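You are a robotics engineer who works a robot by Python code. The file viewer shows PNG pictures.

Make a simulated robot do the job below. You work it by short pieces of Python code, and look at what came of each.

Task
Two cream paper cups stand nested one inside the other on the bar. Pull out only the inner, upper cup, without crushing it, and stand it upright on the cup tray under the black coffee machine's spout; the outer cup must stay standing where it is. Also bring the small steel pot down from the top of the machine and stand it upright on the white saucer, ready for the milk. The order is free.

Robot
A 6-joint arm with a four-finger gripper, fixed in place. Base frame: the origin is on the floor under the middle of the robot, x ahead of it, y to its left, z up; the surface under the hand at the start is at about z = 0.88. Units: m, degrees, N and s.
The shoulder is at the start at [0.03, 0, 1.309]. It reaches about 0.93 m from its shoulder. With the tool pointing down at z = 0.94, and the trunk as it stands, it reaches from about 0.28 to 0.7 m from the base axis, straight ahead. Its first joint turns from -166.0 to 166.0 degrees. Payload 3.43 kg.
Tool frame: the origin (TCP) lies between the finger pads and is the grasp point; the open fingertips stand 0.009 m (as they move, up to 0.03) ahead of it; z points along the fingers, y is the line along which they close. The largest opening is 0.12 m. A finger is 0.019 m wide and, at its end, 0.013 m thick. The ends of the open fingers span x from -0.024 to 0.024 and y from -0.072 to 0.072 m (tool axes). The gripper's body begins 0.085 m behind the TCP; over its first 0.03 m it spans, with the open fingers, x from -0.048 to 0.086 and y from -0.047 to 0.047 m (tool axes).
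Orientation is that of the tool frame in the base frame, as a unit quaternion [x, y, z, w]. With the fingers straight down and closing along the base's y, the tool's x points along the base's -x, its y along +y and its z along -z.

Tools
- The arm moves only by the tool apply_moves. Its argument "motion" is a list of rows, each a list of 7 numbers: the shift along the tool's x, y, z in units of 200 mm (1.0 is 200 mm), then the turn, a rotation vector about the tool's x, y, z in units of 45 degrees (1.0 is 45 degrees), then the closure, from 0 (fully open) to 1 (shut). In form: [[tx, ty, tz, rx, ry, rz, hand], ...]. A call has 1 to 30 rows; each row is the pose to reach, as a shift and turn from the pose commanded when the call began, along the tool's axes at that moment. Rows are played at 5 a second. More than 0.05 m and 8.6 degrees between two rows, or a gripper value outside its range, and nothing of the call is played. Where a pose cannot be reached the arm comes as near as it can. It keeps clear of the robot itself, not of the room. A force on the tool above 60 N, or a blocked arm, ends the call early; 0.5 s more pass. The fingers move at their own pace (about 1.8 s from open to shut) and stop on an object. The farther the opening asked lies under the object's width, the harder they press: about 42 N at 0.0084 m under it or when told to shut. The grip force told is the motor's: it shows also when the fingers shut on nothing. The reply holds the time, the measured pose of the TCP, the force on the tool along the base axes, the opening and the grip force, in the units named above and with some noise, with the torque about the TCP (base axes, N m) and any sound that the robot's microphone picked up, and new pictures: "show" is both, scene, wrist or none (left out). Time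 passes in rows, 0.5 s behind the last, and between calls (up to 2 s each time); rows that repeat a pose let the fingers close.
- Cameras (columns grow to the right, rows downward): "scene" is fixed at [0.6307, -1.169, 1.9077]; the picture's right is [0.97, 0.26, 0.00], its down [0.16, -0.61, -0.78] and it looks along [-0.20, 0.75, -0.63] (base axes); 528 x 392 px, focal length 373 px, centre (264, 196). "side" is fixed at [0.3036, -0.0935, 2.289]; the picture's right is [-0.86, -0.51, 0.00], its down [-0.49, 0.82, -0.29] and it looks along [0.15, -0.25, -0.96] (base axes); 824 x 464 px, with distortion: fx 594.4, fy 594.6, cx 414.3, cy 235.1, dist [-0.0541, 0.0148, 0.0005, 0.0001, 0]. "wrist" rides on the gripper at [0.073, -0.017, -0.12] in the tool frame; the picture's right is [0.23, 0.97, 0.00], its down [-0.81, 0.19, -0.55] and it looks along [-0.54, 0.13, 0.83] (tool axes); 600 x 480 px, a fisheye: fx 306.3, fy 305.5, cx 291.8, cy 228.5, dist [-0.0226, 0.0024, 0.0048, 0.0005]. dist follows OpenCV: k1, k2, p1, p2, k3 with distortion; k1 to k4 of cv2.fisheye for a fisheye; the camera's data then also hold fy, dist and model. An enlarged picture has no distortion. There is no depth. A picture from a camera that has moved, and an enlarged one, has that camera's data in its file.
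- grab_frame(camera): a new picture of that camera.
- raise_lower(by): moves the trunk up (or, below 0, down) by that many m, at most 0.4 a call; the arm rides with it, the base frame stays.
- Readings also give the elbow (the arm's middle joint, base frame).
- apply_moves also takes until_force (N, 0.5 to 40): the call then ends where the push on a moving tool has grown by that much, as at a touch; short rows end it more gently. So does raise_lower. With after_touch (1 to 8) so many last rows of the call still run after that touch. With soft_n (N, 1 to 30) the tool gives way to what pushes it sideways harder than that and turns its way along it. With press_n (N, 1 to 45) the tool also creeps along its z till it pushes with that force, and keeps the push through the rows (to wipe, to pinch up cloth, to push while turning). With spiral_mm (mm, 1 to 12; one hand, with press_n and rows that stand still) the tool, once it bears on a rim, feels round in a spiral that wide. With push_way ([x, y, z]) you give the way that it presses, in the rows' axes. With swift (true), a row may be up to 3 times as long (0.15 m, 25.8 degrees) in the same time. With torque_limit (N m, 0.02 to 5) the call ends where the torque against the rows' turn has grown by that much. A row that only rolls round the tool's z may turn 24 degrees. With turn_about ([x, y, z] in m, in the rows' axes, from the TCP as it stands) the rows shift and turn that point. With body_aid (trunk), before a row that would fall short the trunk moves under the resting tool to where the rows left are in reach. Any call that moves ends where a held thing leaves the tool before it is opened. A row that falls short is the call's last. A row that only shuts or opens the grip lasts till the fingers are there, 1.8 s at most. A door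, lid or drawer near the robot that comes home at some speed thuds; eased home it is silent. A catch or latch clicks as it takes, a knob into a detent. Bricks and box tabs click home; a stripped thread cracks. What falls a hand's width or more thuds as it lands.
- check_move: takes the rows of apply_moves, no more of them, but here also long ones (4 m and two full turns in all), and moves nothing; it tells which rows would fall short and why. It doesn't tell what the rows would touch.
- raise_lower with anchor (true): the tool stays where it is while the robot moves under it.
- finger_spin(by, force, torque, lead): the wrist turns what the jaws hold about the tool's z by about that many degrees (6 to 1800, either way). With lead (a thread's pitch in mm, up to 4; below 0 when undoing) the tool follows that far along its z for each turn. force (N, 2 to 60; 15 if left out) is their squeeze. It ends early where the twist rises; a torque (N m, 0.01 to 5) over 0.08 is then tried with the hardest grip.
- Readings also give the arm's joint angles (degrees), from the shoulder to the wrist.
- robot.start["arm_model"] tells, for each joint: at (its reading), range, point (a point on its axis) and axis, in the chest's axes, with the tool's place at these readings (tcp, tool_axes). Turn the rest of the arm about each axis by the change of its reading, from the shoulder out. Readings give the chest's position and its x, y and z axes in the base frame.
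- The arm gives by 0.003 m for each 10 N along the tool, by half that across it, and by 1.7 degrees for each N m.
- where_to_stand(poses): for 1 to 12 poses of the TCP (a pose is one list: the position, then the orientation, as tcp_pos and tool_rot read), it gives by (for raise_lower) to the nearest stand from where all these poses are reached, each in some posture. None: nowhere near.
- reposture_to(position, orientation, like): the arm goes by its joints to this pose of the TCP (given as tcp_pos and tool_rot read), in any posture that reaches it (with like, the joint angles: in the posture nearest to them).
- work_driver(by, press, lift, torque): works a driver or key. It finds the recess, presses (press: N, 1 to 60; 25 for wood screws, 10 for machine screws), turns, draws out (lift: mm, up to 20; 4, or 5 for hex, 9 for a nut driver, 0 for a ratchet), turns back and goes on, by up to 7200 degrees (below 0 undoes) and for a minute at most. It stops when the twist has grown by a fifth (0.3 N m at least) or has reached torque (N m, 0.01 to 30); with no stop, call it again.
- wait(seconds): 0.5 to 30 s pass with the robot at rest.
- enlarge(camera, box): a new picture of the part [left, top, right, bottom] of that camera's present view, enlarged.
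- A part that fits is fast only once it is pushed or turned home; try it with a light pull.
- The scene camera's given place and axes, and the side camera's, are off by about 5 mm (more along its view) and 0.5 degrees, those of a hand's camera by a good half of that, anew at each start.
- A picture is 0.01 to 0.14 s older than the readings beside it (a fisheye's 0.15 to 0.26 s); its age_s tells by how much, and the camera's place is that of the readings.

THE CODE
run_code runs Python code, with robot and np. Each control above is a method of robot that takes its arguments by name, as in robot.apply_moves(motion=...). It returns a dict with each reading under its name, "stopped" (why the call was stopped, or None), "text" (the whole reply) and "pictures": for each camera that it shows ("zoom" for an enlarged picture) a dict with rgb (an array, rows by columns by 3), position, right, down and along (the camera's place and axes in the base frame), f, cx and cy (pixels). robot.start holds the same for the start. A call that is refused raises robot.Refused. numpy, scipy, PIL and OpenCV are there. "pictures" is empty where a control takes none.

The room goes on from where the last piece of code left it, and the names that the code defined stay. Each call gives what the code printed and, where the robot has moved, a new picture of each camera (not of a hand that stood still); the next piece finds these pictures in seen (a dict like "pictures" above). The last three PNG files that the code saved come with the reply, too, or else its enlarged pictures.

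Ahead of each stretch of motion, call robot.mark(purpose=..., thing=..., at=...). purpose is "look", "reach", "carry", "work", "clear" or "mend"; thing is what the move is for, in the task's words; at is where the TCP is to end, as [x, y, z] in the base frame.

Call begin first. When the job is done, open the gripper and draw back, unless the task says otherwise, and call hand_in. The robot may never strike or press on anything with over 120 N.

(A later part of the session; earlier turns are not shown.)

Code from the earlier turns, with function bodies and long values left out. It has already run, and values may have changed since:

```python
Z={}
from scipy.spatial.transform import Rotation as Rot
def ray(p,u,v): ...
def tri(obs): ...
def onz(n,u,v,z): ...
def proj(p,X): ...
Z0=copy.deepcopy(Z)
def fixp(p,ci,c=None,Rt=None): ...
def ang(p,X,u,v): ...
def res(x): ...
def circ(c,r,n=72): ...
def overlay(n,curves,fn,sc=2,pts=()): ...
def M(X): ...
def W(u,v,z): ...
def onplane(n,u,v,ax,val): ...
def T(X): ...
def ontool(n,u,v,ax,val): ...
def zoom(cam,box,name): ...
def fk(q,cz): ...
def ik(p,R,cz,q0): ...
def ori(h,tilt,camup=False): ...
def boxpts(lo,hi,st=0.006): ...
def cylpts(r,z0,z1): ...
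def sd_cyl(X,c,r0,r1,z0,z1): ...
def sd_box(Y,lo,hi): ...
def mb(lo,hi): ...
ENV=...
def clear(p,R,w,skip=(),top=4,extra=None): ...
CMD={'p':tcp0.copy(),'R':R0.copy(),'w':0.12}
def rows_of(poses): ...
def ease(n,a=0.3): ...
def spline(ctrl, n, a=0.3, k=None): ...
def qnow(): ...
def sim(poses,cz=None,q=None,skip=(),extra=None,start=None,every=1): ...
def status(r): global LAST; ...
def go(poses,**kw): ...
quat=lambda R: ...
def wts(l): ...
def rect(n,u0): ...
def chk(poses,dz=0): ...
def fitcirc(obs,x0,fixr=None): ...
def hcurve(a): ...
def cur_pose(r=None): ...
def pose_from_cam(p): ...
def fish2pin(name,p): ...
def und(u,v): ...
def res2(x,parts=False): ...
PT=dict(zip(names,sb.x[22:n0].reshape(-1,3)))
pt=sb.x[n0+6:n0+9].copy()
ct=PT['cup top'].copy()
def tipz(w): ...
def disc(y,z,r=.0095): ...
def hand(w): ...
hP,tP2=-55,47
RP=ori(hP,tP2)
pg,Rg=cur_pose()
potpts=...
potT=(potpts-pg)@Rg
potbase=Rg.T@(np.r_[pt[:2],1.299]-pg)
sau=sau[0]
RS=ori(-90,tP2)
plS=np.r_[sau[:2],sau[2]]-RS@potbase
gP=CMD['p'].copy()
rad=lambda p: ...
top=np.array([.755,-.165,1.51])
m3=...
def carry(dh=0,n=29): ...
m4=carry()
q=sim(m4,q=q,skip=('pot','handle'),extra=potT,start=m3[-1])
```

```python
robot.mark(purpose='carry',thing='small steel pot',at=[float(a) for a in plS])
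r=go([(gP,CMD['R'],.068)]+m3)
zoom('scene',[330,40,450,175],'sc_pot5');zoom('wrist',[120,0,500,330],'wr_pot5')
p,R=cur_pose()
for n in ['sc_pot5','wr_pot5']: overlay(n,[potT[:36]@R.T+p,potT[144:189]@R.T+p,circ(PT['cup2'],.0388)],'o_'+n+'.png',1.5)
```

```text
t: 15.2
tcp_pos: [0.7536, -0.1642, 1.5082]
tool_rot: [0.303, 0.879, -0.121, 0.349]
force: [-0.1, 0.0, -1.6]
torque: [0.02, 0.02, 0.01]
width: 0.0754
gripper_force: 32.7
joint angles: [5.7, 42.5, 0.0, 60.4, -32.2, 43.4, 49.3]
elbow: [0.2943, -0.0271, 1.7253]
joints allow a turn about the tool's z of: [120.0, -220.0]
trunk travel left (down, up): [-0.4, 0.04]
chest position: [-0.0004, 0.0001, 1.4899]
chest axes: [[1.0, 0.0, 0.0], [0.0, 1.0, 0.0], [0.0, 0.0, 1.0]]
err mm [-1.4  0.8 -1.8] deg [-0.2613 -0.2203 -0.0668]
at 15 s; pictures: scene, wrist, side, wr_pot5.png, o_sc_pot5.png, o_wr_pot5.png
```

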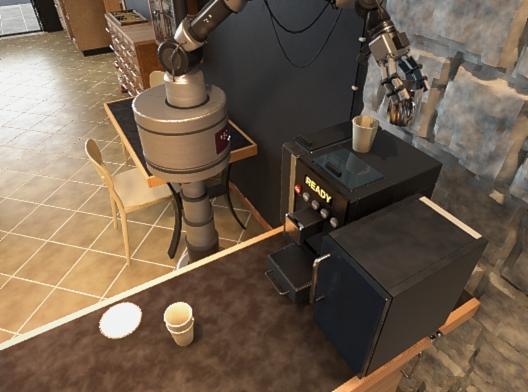

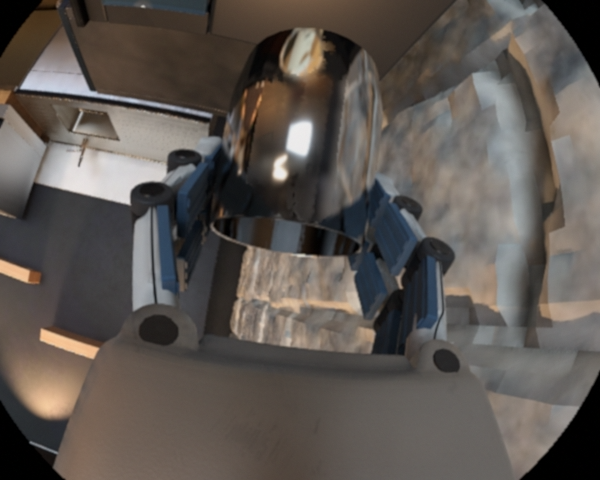

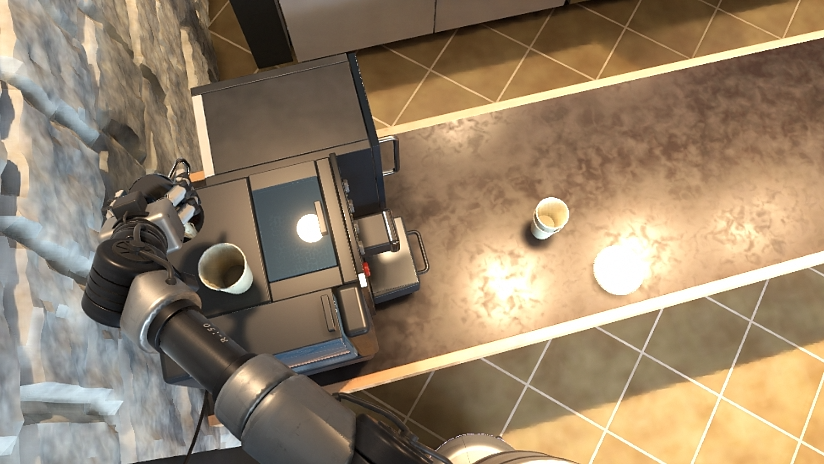

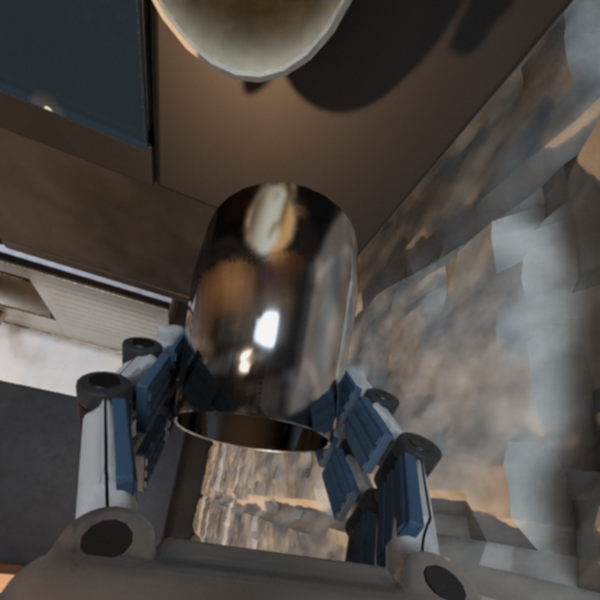

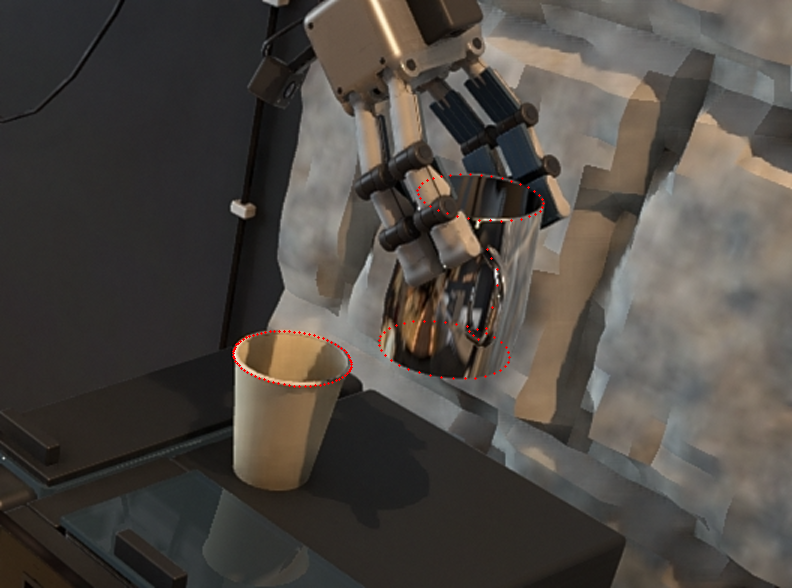

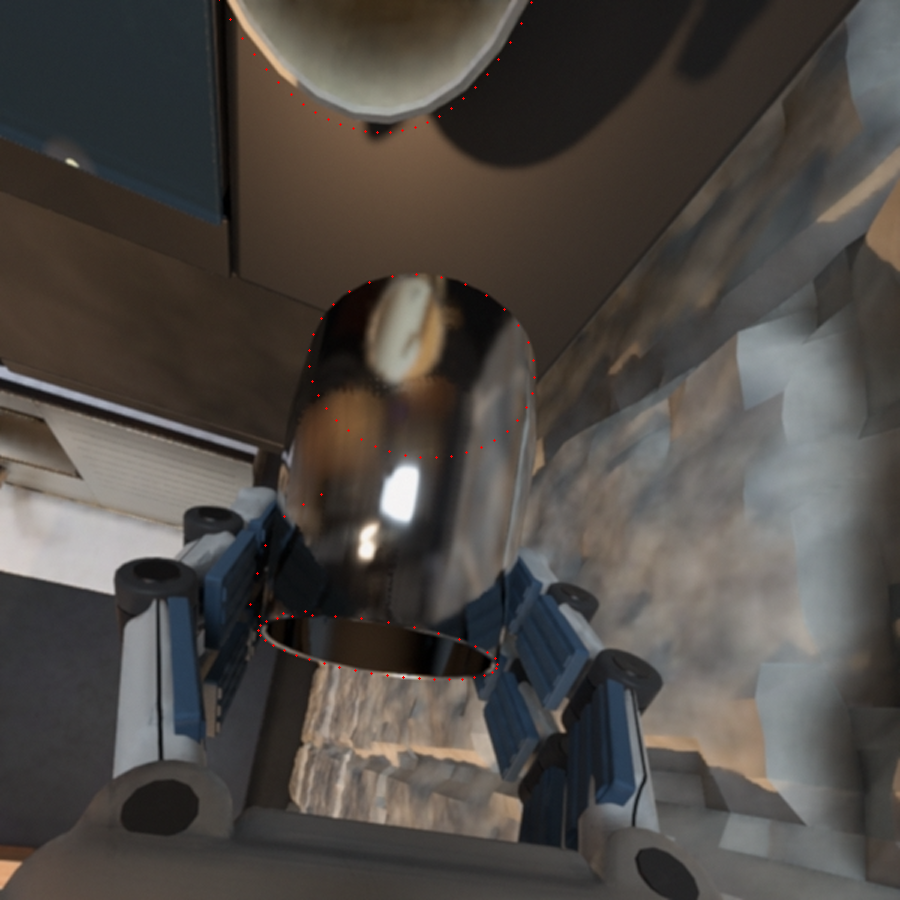

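```python
okd=[dh for dh in np.arange(-.8,1.01,.1) if chk(carry(dh)).startswith('every')];print(np.round(okd,1))
dh=float(np.mean(okd));m4=carry(dh)
r=go(m4)
if r['stopped'] is None and abs(qnow()[3])<30 and np.linalg.norm(cur_pose()[0]-CMD['p'])<.006:
    r=robot.raise_lower(by=-0.19);CMD['p']=CMD['p']-[0,0,.19];status(r)
```

```text
[-0.5 -0.4 -0.3 -0.2 -0.1 -0.   0.1  0.2  0.3  0.4  0.5]
t: 21.4
tcp_pos: [0.0272, -0.6433, 1.2146]
tool_rot: [0.658, 0.658, -0.259, 0.258]
force: [-0.3, 1.1, -1.0]
torque: [0.0, -0.01, 0.0]
width: 0.0754
gripper_force: 32.2
joint angles: [90.3, 52.4, 0.0, 102.5, -0.1, -17.8, -0.1]
elbow: [0.0268, -0.3019, 1.6784]
joints allow a turn about the tool's z of: [170.0, -170.0]
trunk travel left (down, up): [-0.4, 0.04]
chest position: [-0.0004, -0.0001, 1.4899]
chest axes: [[1.0, 0.0, 0.0001], [0.0, 1.0, 0.0002], [-0.0001, -0.0002, 1.0]]
err mm [-2.1161  2.5248 -1.748 ] deg [0.1046 0.0754 0.031 ]
t: 24.4
tcp_pos: [0.027, -0.645, 1.0239]
tool_rot: [0.658, 0.658, -0.259, 0.258]
force: [0.4, 0.1, -2.1]
torque: [0.01, -0.01, 0.02]
width: 0.0754
gripper_force: 32.1
joint angles: [90.3, 52.2, 0.0, 102.4, 0.0, -17.6, -0.1]
elbow: [0.028, -0.3015, 1.4843]
trunk travel left (down, up): [-0.21, 0.23]
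chest position: [0.0001, -0.0008, 1.2994]
chest axes: [[1.0, 0.0, 0.0], [0.0, 1.0, 0.0002], [0.0, -0.0002, 1.0]]
err mm [-2.3161  0.8248 -2.448 ] deg [0.1046 0.0754 0.031 ]
at 24 s; pictures: scene, wrist, side
```

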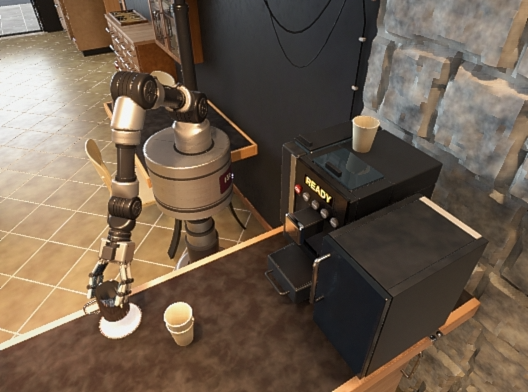

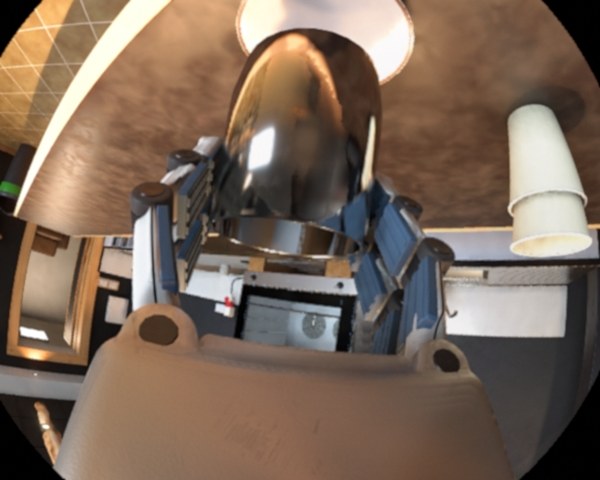

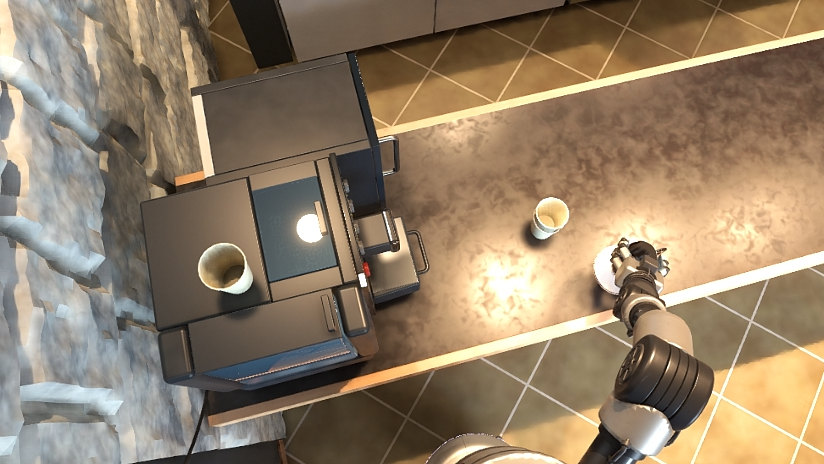

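```python
zoom('scene',[70,260,170,350],'sc_s2');zoom('wrist',[220,0,430,120],'wr_s2');zoom('wrist',[490,90,600,270],'wr_c2')
p,R=cur_pose();print(p+R@potbase,pose_from_cam(Z0['wr_s2'])[0])
for n in ['sc_s2','wr_s2']: overlay(n,[potT[:36]@R.T+p,potT[144:189]@R.T+p,circ(sau[:3],sau[3])],'o_'+n+'.png',1.5)
overlay('wr_c2',[circ(ct,0.0385),circ(ct-[0,0,0.03],0.0385),circ([ct[0],ct[1],0.88],0.027)],'o_c2.png',1.5)
```

```text
[ 0.027  -0.6479  0.9323] [ 0.0276 -0.6445  1.0246]
at 24 s; pictures: o_sc_s2.png, o_wr_s2.png, o_c2.png
```

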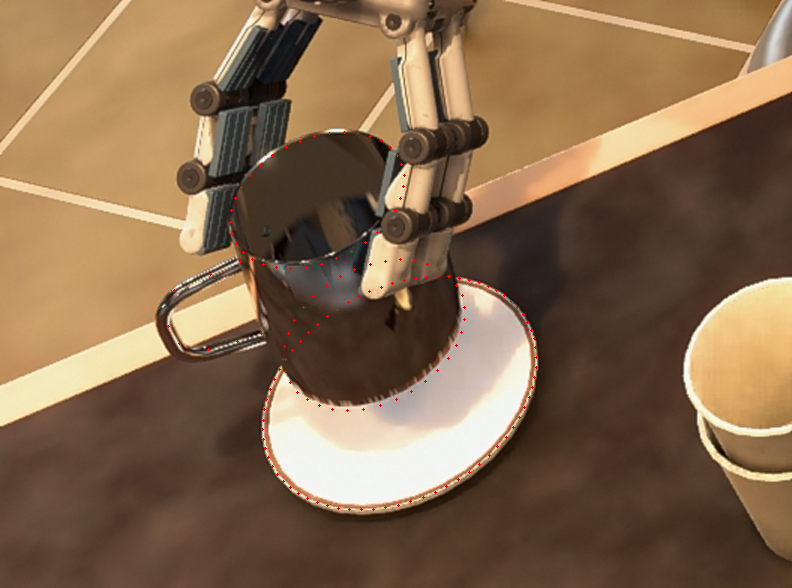

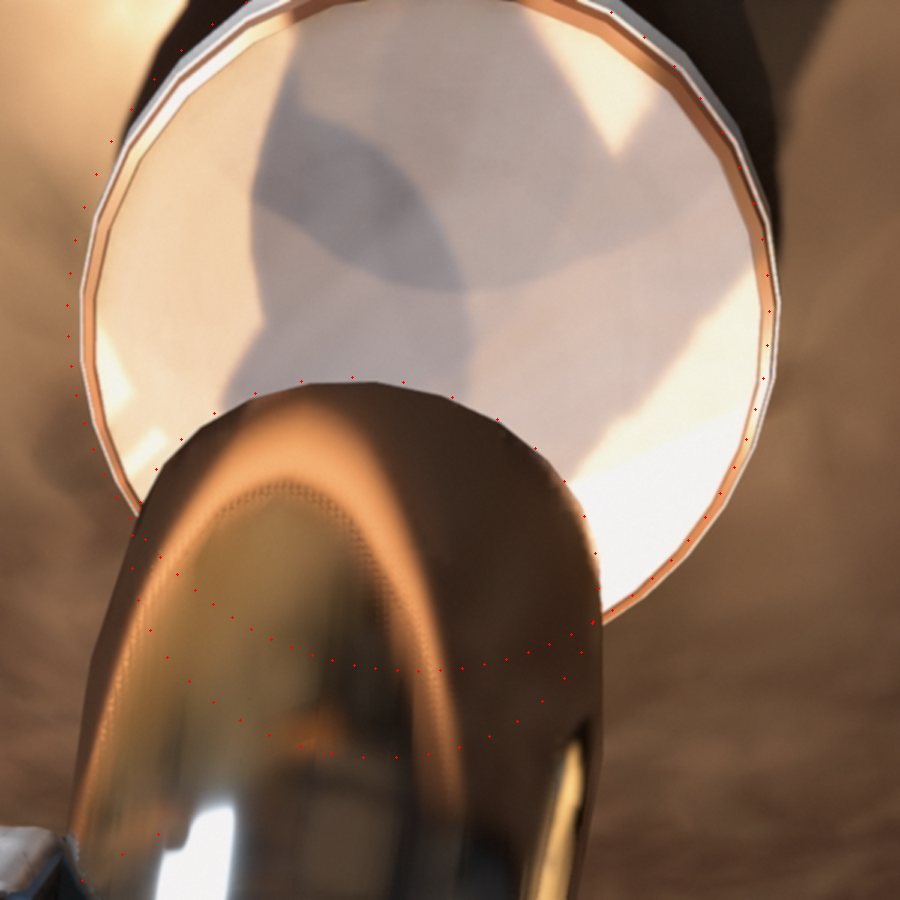

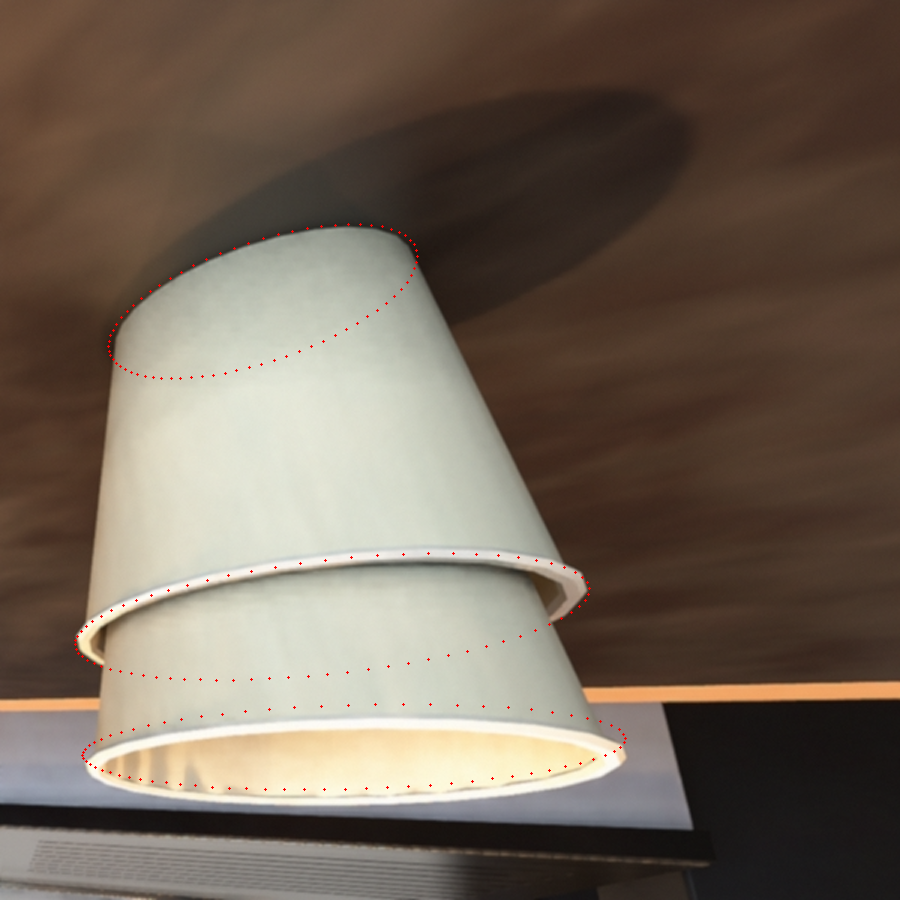

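```python
CMD['p']=np.array([.0275,-.6445,1.025]);p0=CMD['p'].copy();Rc=CMD['R']
dn=[(p0+[.003*min(1,d/.025),-.001*min(1,d/.025),-d],Rc,.068) for d in [.005,.01,.015,.02,.025,.03,.035,.039,.042,.044,.046,.048,.05,.052,.054]]
r=go(dn,until_force=3)
zoom('scene',[70,270,170,355],'sc_s3');zoom('wrist',[120,0,500,330],'wr_s3')
p,R=cur_pose();print(p+R@potbase)
```

```text
STOPPED stopped in row 14: the force on the tool changed by as much as was asked; the commanded pose now lies on the row's line, as far along as the tool got
t: 27.7
tcp_pos: [0.0301, -0.6447, 0.9772]
tool_rot: [0.658, 0.658, -0.259, 0.258]
force: [0.4, -0.5, -2.1]
torque: [0.03, -0.01, 0.0]
width: 0.0754
gripper_force: 31.9
joint angles: [89.9, 58.8, 0.0, 99.7, 0.6, -21.4, -0.4]
elbow: [0.03, -0.323, 1.4495]
joints allow a turn about the tool's z of: [170.0, -170.0]
trunk travel left (down, up): [-0.21, 0.23]
chest position: [0.0001, -0.0006, 1.2992]
chest axes: [[1.0, 0.0, 0.0], [0.0, 1.0, 0.0], [0.0, 0.0, 1.0]]
stopped in row 14: the force on the tool changed by as much as was asked; the commanded pose now lies on the row's line, as far along as the tool got
err mm [0. 0. 0.] deg [0. 0. 0.]
[ 0.0301 -0.6476  0.8856]
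at 28 s; pictures: scene, wrist, side, sc_s3.png, wr_s3.png
```

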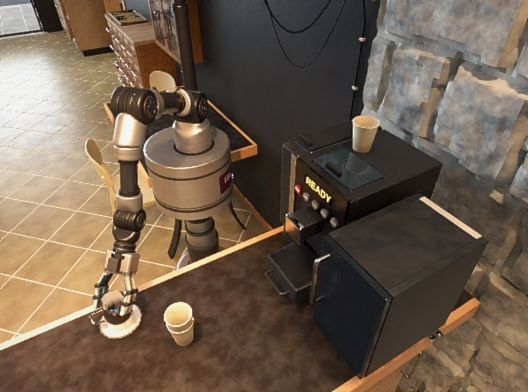

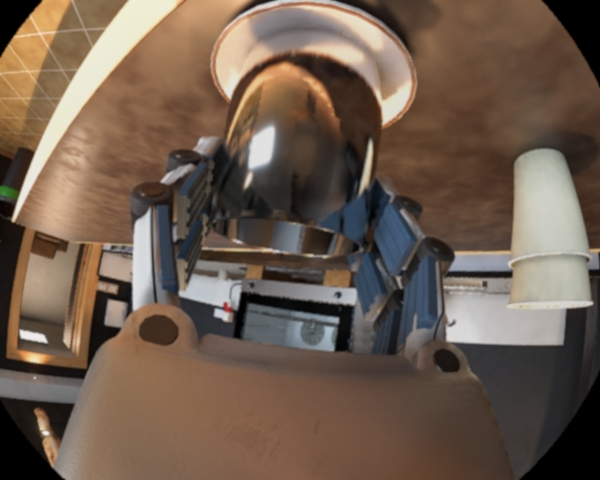

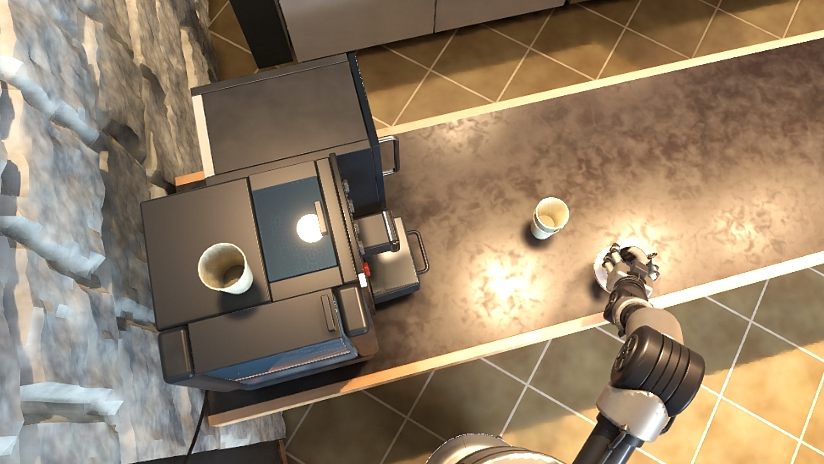

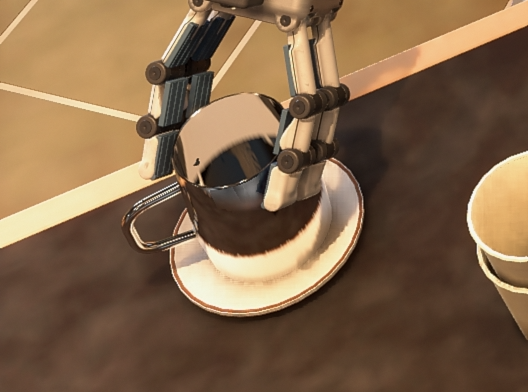

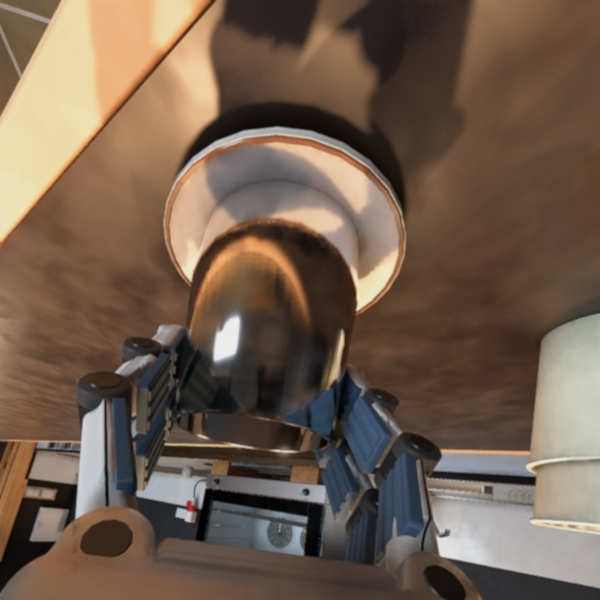

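```python
zoom('wrist',[495,220,600,325],'wr_c3');zoom('wrist',[490,135,600,325],'wr_c3b')
print(Z['wr_c3']['position'])
overlay('wr_c3',[circ(ct+[0,0,.003],0.0385),circ(ct-[0,0,0.03],0.0385)],'o_c3.png',2)
```

```text
[ 0.0134 -0.5085  1.0164]
at 28 s; pictures: wr_c3.png, wr_c3b.png, o_c3.png
```

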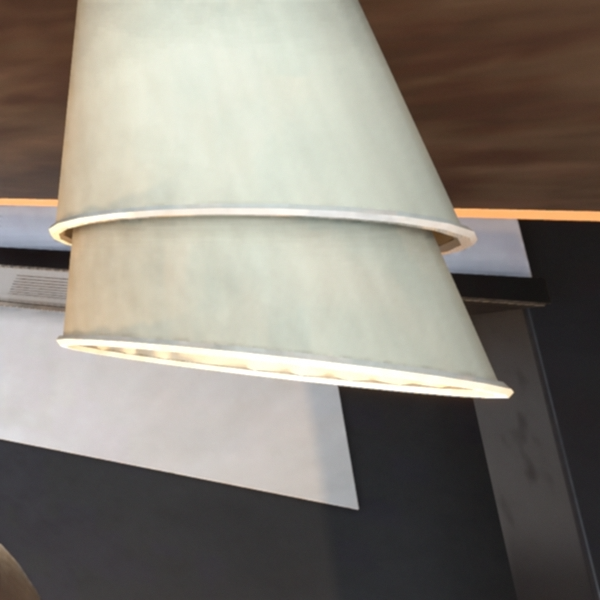

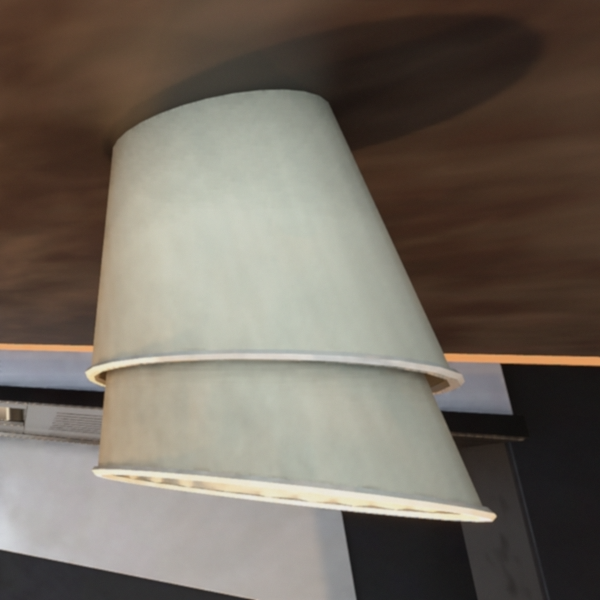

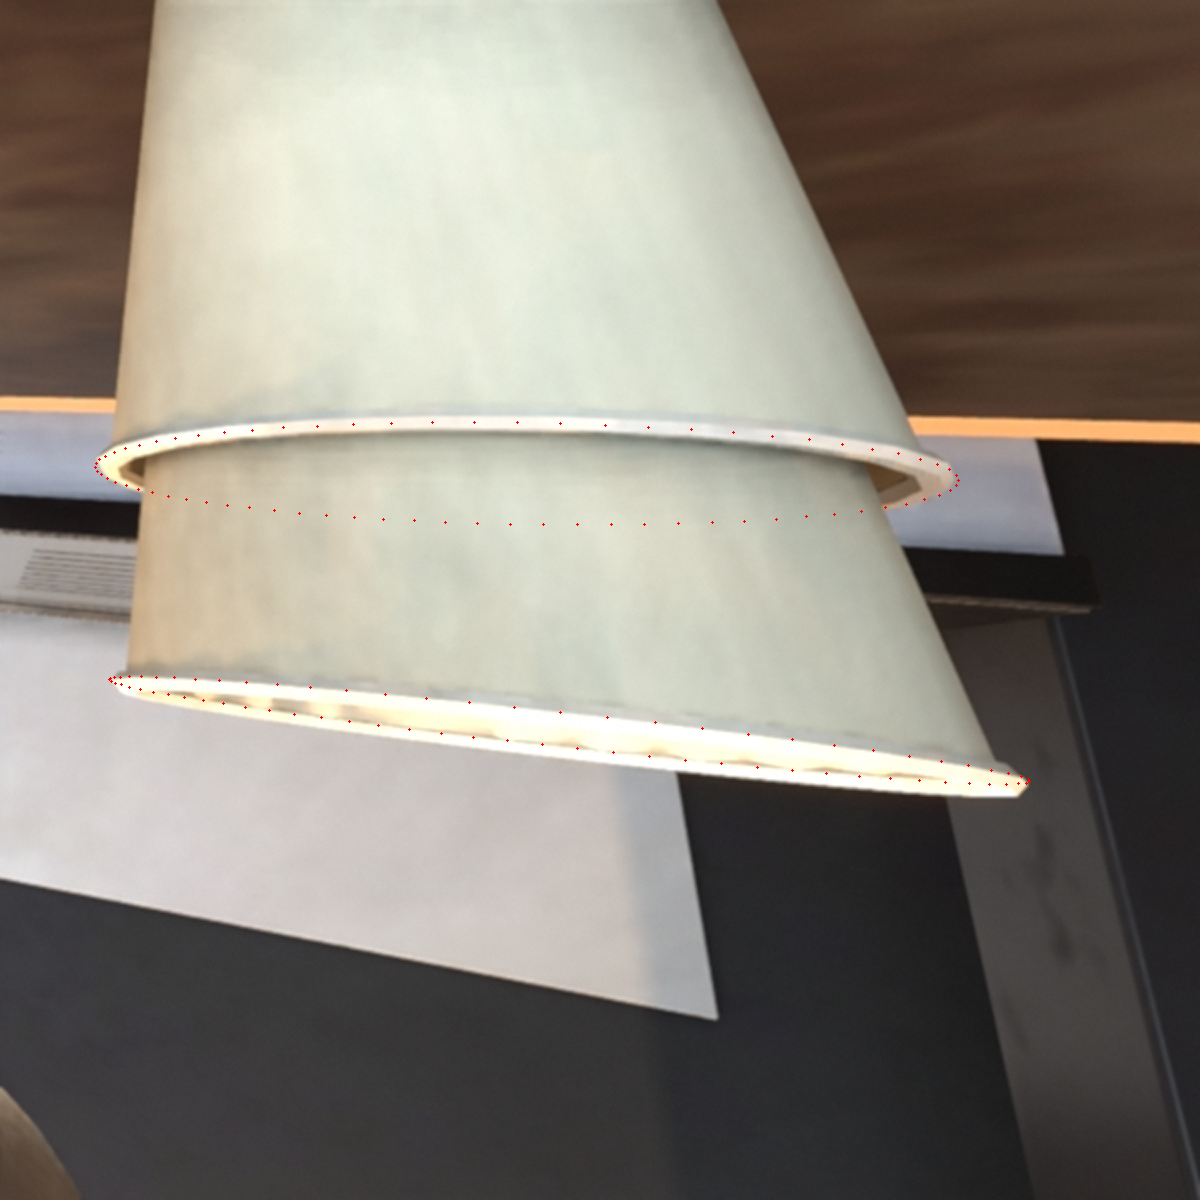

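```python
zoom('wrist',[320,160,470,360],'wr_fR');zoom('wrist',[115,120,260,320],'wr_fL')
pc,Rcam=pose_from_cam(Z0['wr_fR'])
def pads(w,p,R):
    out=[];tz=tipz(w)
    for sy in(1,-1):
        for x0,x1 in((.005,.024),(-.024,-.005)):
            c=np.array([[x0,tz],[x1,tz],[x1,tz-.03],[x0,tz-.03],[x0,tz]])
            L=np.concatenate([np.linspace(c[i],c[i+1],14) for i in range(4)])
            out.append(np.c_[L[:,0],np.full(len(L),sy*w/2),L[:,1]]@R.T+p)
    return out
for n in('wr_fR','wr_fL'): overlay(n,pads(.0754,pc,Rcam),'o_'+n+'.png',1.5)
pS=p+R@potbase
Rh2=Rot.from_euler('z',-132.5,degrees=True).as_matrix()
ENV['pot']=lambda X:np.minimum(sd_cyl(X,pS,.0415,.036,.921,.986),sd_cyl(X,pS,.0415,.0415,.885,.921))
ENV['handle']=lambda X:sd_box((X-[pS[0],pS[1],0])@Rh2,[.03,-.0035,.914],[.077,.0035,.974])
ENV['cups']=lambda X:np.minimum(sd_cyl(X,ct,.027,.0385,.88,.9695),sd_cyl(X,ct,.027,.0385,.914,1.003))
hC=-62;RC=ori(hC,0);gC=np.r_[ct[:2],1.003]-RC[:,2]*0.011
preC=gC-RC[:,2]*0.075+[0,0,.003]
p0=CMD['p'].copy()
m5=spline([[*p0,-90,47,.105],[*(p0+[0,.035,.05]),-90,45,.105],[*(p0+[.035,.085,.09]),-85,30,.105],[*(preC+[-.04,.045,.02]),hC-4,2,.105],[*preC,hC,0,.105]],17)
q=sim(m5);print(chk(m5))
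```

```text
0 [ 0.03  -0.643  0.979] 0.002 0.2 [ 90.  59. 100.  -0. -22.   0.] 0.0 [(14.1, 'fing', 'pot'), (20.4, 'fing', 'handle')]
1 [ 0.03  -0.638  0.986] 0.009 0.4 [ 90.  57. 102.  -0. -23.   0.] 0.0 [(15.0, 'fing', 'pot'), (27.5, 'fing', 'handle')]
2 [ 0.032 -0.627  1.   ] 0.018 1.1 [ 90.  55. 106.  -0. -25.   0.] 0.0 [(15.7, 'fing', 'pot'), (40.6, 'fing', 'handle')]
3 [ 0.036 -0.613  1.018] 0.023 2.4 [ 90.  52. 111.  -1. -30.   0.] 0.0 [(22.5, 'fing', 'pot'), (57.4, 'fing', 'handle')]
4 [ 0.044 -0.597  1.033] 0.023 3.9 [ 89.  50. 117.  -2. -37.   1.] 0.0 [(32.8, 'fing', 'pot'), (74.8, 'fing', 'handle')]
5 [ 0.056 -0.583  1.042] 0.020 4.9 [ 88.  49. 122.  -3. -46.   1.] 0.0 [(40.2, 'fing', 'pot'), (88.0, 'fing', 'handle')]
6 [ 0.069 -0.572  1.046] 0.018 5.2 [ 88.  51. 125.  -4. -55.   0.] 0.0 [(44.8, 'fing', 'pot'), (94.0, 'fing', 'cups')]
7 [ 0.083 -0.563  1.047] 0.017 5.4 [ 87.  53. 127.  -6. -64.  -0.] 0.0 [(46.9, 'fing', 'pot'), (91.0, 'fing', 'cups')]
8 [ 0.098 -0.555  1.045] 0.017 5.4 [ 86.  57. 127.  -8. -73.  -1.] 0.0 [(47.1, 'fing', 'pot'), (88.3, 'fing', 'cups')]
9 [ 0.113 -0.55   1.042] 0.017 5.4 [ 86.  61. 127. -10. -81.  -1.] 0.0 [(47.9, 'fing', 'pot'), (85.9, 'fing', 'cups')]
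10 [ 0.13  -0.546  1.037] 0.017 5.3 [ 85.  65. 125. -13. -88.  -2.] 0.0 [(50.5, 'fing', 'pot'), (83.2, 'fing', 'cups')]
11 [ 0.147 -0.546  1.03 ] 0.019 5.1 [ 85.  69. 122. -15. -93.  -3.] 0.0 [(55.4, 'fing', 'pot'), (74.2, 'cam', 'bar')]
12 [ 0.165 -0.55   1.022] 0.020 4.6 [ 84.  73. 118. -17. -96.  -3.] 0.0 [(58.9, 'cam', 'bar'), (63.2, 'fing', 'pot')]
13 [ 0.181 -0.559  1.015] 0.020 3.4 [ 83.  76. 113. -19. -97.  -3.] 0.0 [(46.4, 'cam', 'bar'), (62.0, 'fing', 'cups')]
14 [ 0.193 -0.568  1.01 ] 0.016 1.9 [ 82.  77. 110. -19. -96.  -2.] 0.0 [(38.4, 'cam', 'bar'), (54.1, 'fing', 'cups')]
15 [ 0.199 -0.574  1.007] 0.009 0.7 [ 82.  78. 108. -20. -95.  -2.] 0.0 [(34.8, 'cam', 'bar'), (49.4, 'fing', 'cups')]
16 [ 0.2   -0.575  1.006] 0.002 0.1 [ 81.  78. 107. -20. -95.  -2.] 0.0 [(34.0, 'cam', 'bar'), (48.4, 'fing', 'cups')]
every row is in reach
at 28 s; pictures: scene, wrist, side, wr_fL.png, o_wr_fR.png, o_wr_fL.png
```

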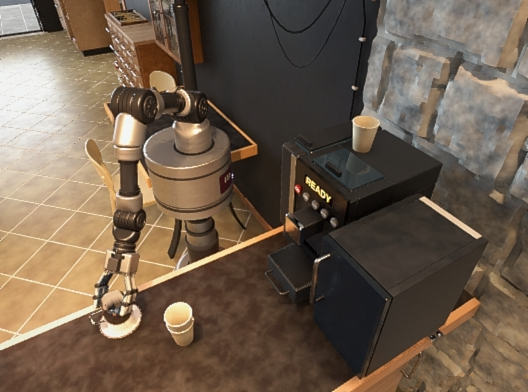

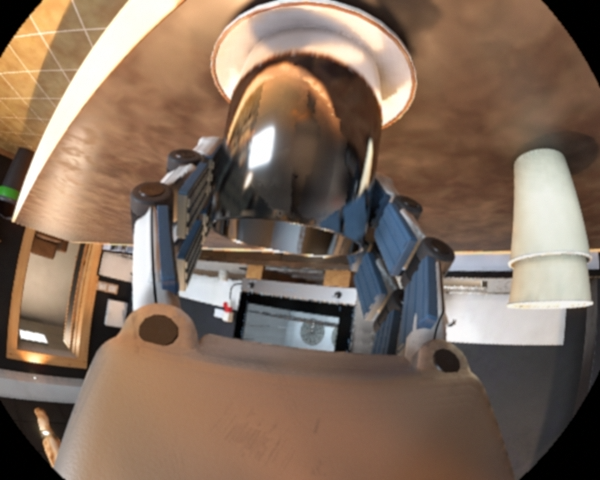

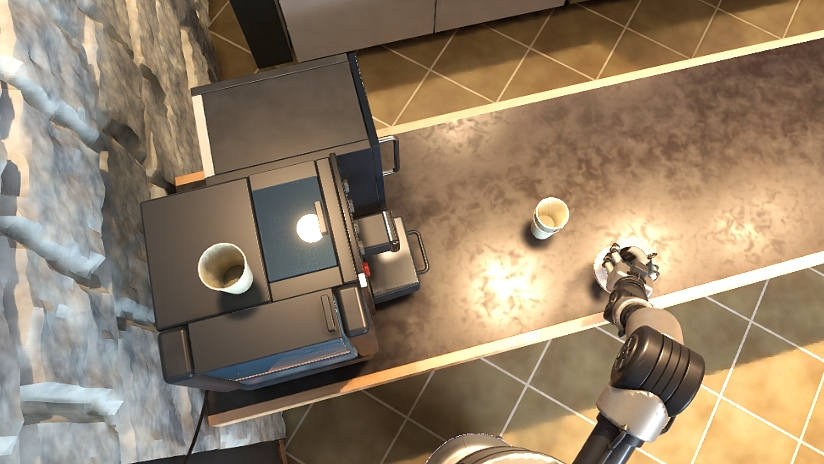

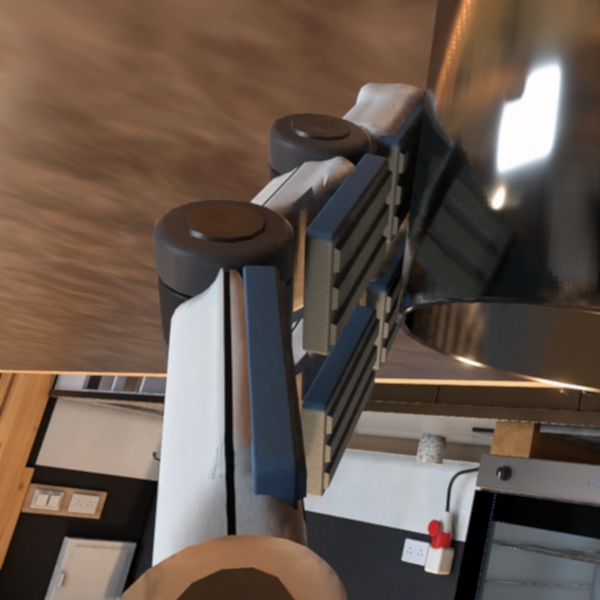

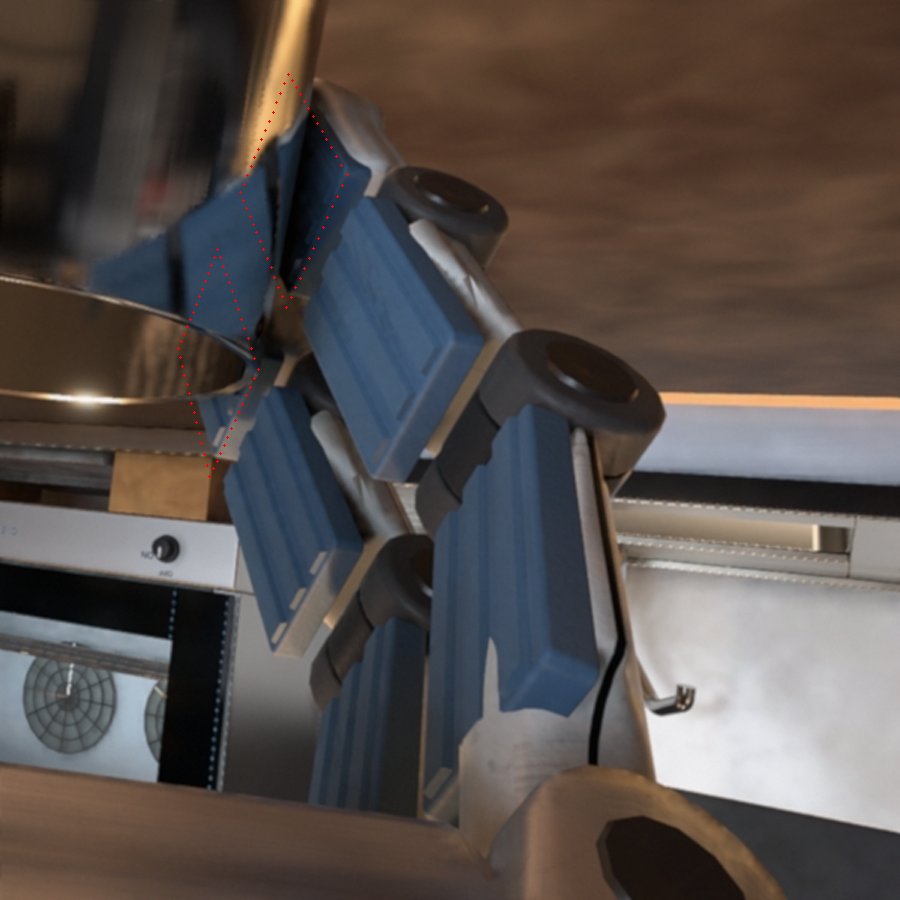

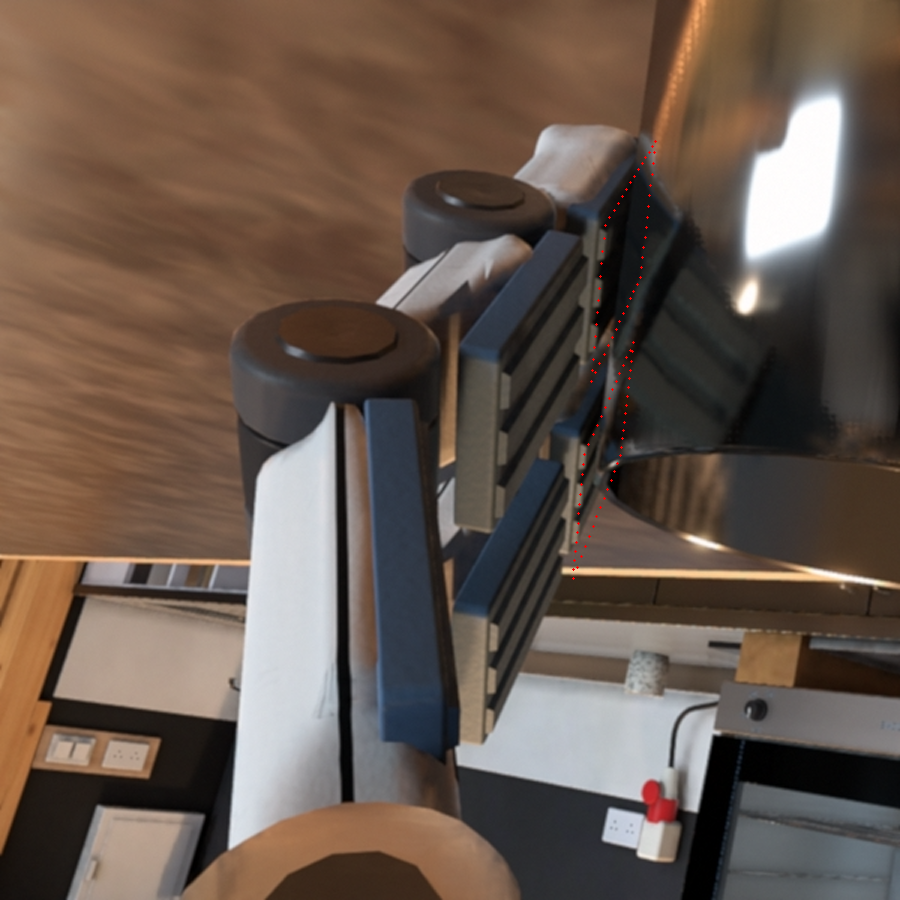

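```python
ap=p0+[.012,.05,.055]
ma=spline([[*p0,-90,47,.105],[*(p0+[0,.025,.032]),-90,46,.105],[*ap,-88,40,.105]],6)
mb_=spline([[*ap,-88,40,.105],[*(ap+[.04,.035,.012]),-82,24,.105],[*(preC+[-.04,.04,.012]),hC-4,2,.105],[*preC,hC,0,.105]],12)
q=sim(ma+mb_,every=2);c=chk(ma+mb_);print(c)
assert c.startswith('every')
robot.mark(purpose='clear',thing='small steel pot',at=[float(a) for a in ap])
r=go([(p0,CMD['R'],.105)]+ma)
if r['stopped'] is None:
    robot.mark(purpose='reach',thing='inner, upper cup',at=[float(a) for a in gC])
    r=go(mb_)
```

```text
0 [ 0.03  -0.641  0.982] 0.006 0.3 [ 90.  58. 101.  -0. -22.   0.] 0.0 [(14.5, 'fing', 'pot'), (23.0, 'fing', 'handle')]
2 [ 0.033 -0.619  1.008] 0.018 1.5 [ 90.  53. 109.  -1. -27.   0.] 0.0 [(18.3, 'fing', 'pot'), (49.0, 'fing', 'handle')]
4 [ 0.041 -0.598  1.029] 0.014 2.1 [ 89.  50. 116.  -1. -35.   0.] 0.0 [(32.9, 'fing', 'pot'), (73.2, 'fing', 'handle')]
6 [ 0.044 -0.593  1.033] 0.002 0.6 [ 89.  50. 118.  -2. -38.   1.] 0.0 [(35.3, 'fing', 'pot'), (77.5, 'fing', 'handle')]
8 [ 0.062 -0.58   1.035] 0.015 4.8 [ 88.  52. 122.  -4. -52.   0.] 0.0 [(34.9, 'fing', 'pot'), (85.2, 'fing', 'handle')]
10 [ 0.094 -0.564  1.033] 0.018 5.8 [ 87.  58. 125.  -7. -71.  -0.] 0.0 [(33.7, 'fing', 'pot'), (79.5, 'fing', 'cups')]
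12 [ 0.129 -0.555  1.026] 0.019 5.7 [ 85.  66. 123. -12. -86.  -2.] 0.0 [(39.1, 'fing', 'pot'), (72.3, 'fing', 'cups')]
14 [ 0.168 -0.557  1.016] 0.021 5.3 [ 83.  74. 116. -17. -95.  -3.] 0.0 [(51.7, 'cam', 'bar'), (60.6, 'fing', 'pot')]
16 [ 0.197 -0.573  1.007] 0.014 1.7 [ 82.  78. 108. -20. -95.  -2.] 0.0 [(35.0, 'cam', 'bar'), (50.1, 'fing', 'cups')]
17 [ 0.2   -0.575  1.006] 0.004 0.3 [ 81.  78. 107. -20. -95.  -2.] 0.0 [(34.0, 'cam', 'bar'), (48.4, 'fing', 'cups')]
every row is in reach
t: 30.2
tcp_pos: [0.0416, -0.5965, 1.035]
tool_rot: [0.63, 0.65, -0.295, 0.305]
force: [-0.3, -0.2, 0.0]
torque: [0.0, -0.01, -0.01]
width: 0.1049
gripper_force: 0.1
joint angles: [89.1, 49.4, 0.0, 117.1, -1.4, -36.6, 0.6]
elbow: [0.0343, -0.2912, 1.5031]
joints allow a turn about the tool's z of: [170.0, -170.0]
trunk travel left (down, up): [-0.21, 0.23]
chest position: [0.0001, -0.0007, 1.2993]
chest axes: [[1.0, 0.0, 0.0], [0.0, 1.0, 0.0001], [0.0, -0.0001, 1.0]]
err mm [-0.5 -1.8  2.8] deg [-0.2287 -0.0535 -0.1882]
t: 32.9
tcp_pos: [0.2008, -0.5739, 1.0074]
tool_rot: [0.362, 0.604, -0.365, 0.609]
force: [-0.6, -0.3, -0.5]
torque: [-0.01, 0.02, -0.01]
width: 0.1049
gripper_force: 0.1
joint angles: [81.3, 78.3, 0.0, 107.1, -19.4, -95.6, -1.8]
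elbow: [0.0833, -0.3481, 1.3335]
joints allow a turn about the tool's z of: [170.0, -170.0]
trunk travel left (down, up): [-0.21, 0.23]
chest position: [0.0, -0.0006, 1.2993]
chest axes: [[1.0, 0.0, 0.0001], [0.0, 1.0, 0.0], [-0.0001, 0.0, 1.0]]
err mm [0.9493 1.146  1.4   ] deg [-0.417  -0.2221  0.1281]
at 33 s; pictures: scene, wrist, side
```

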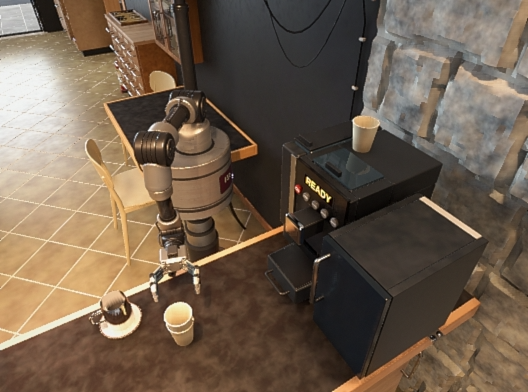

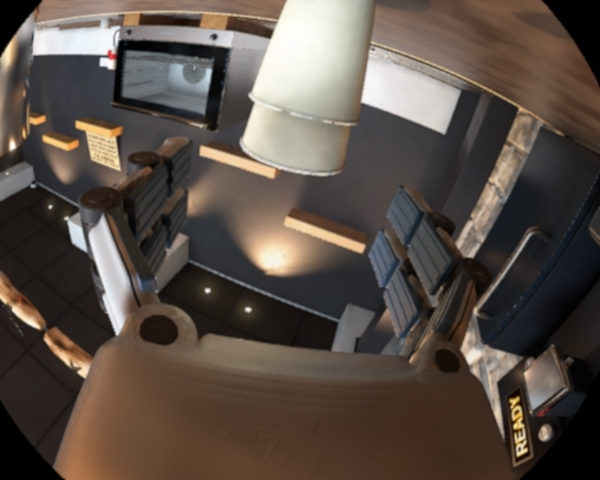

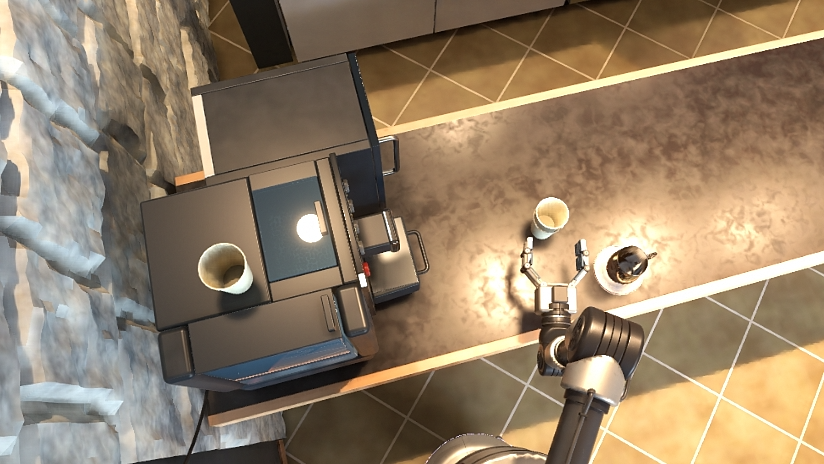

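```python
zoom('wrist',[220,40,390,200],'wr_c4');zoom('side',[500,190,610,295],'sd_c4');zoom('wrist',[495,320,600,440],'wr_sp4')
pc,Rcam=pose_from_cam(Z0['wr_c4']);print(pc,Z['wr_c4']['position'])
cur=[circ([*ct[:2],1.0015],0.0383),circ([*ct[:2],.968],0.0383)]
overlay('wr_c4',cur,'o_c4.png',2);overlay('sd_c4',cur+pads(.105,pc,Rcam),'o_sd4.png',2)
```

```text
[ 0.2014 -0.5747  1.0069] [ 0.1302 -0.476   0.933 ]
at 33 s; pictures: wr_sp4.png, o_c4.png, o_sd4.png
```

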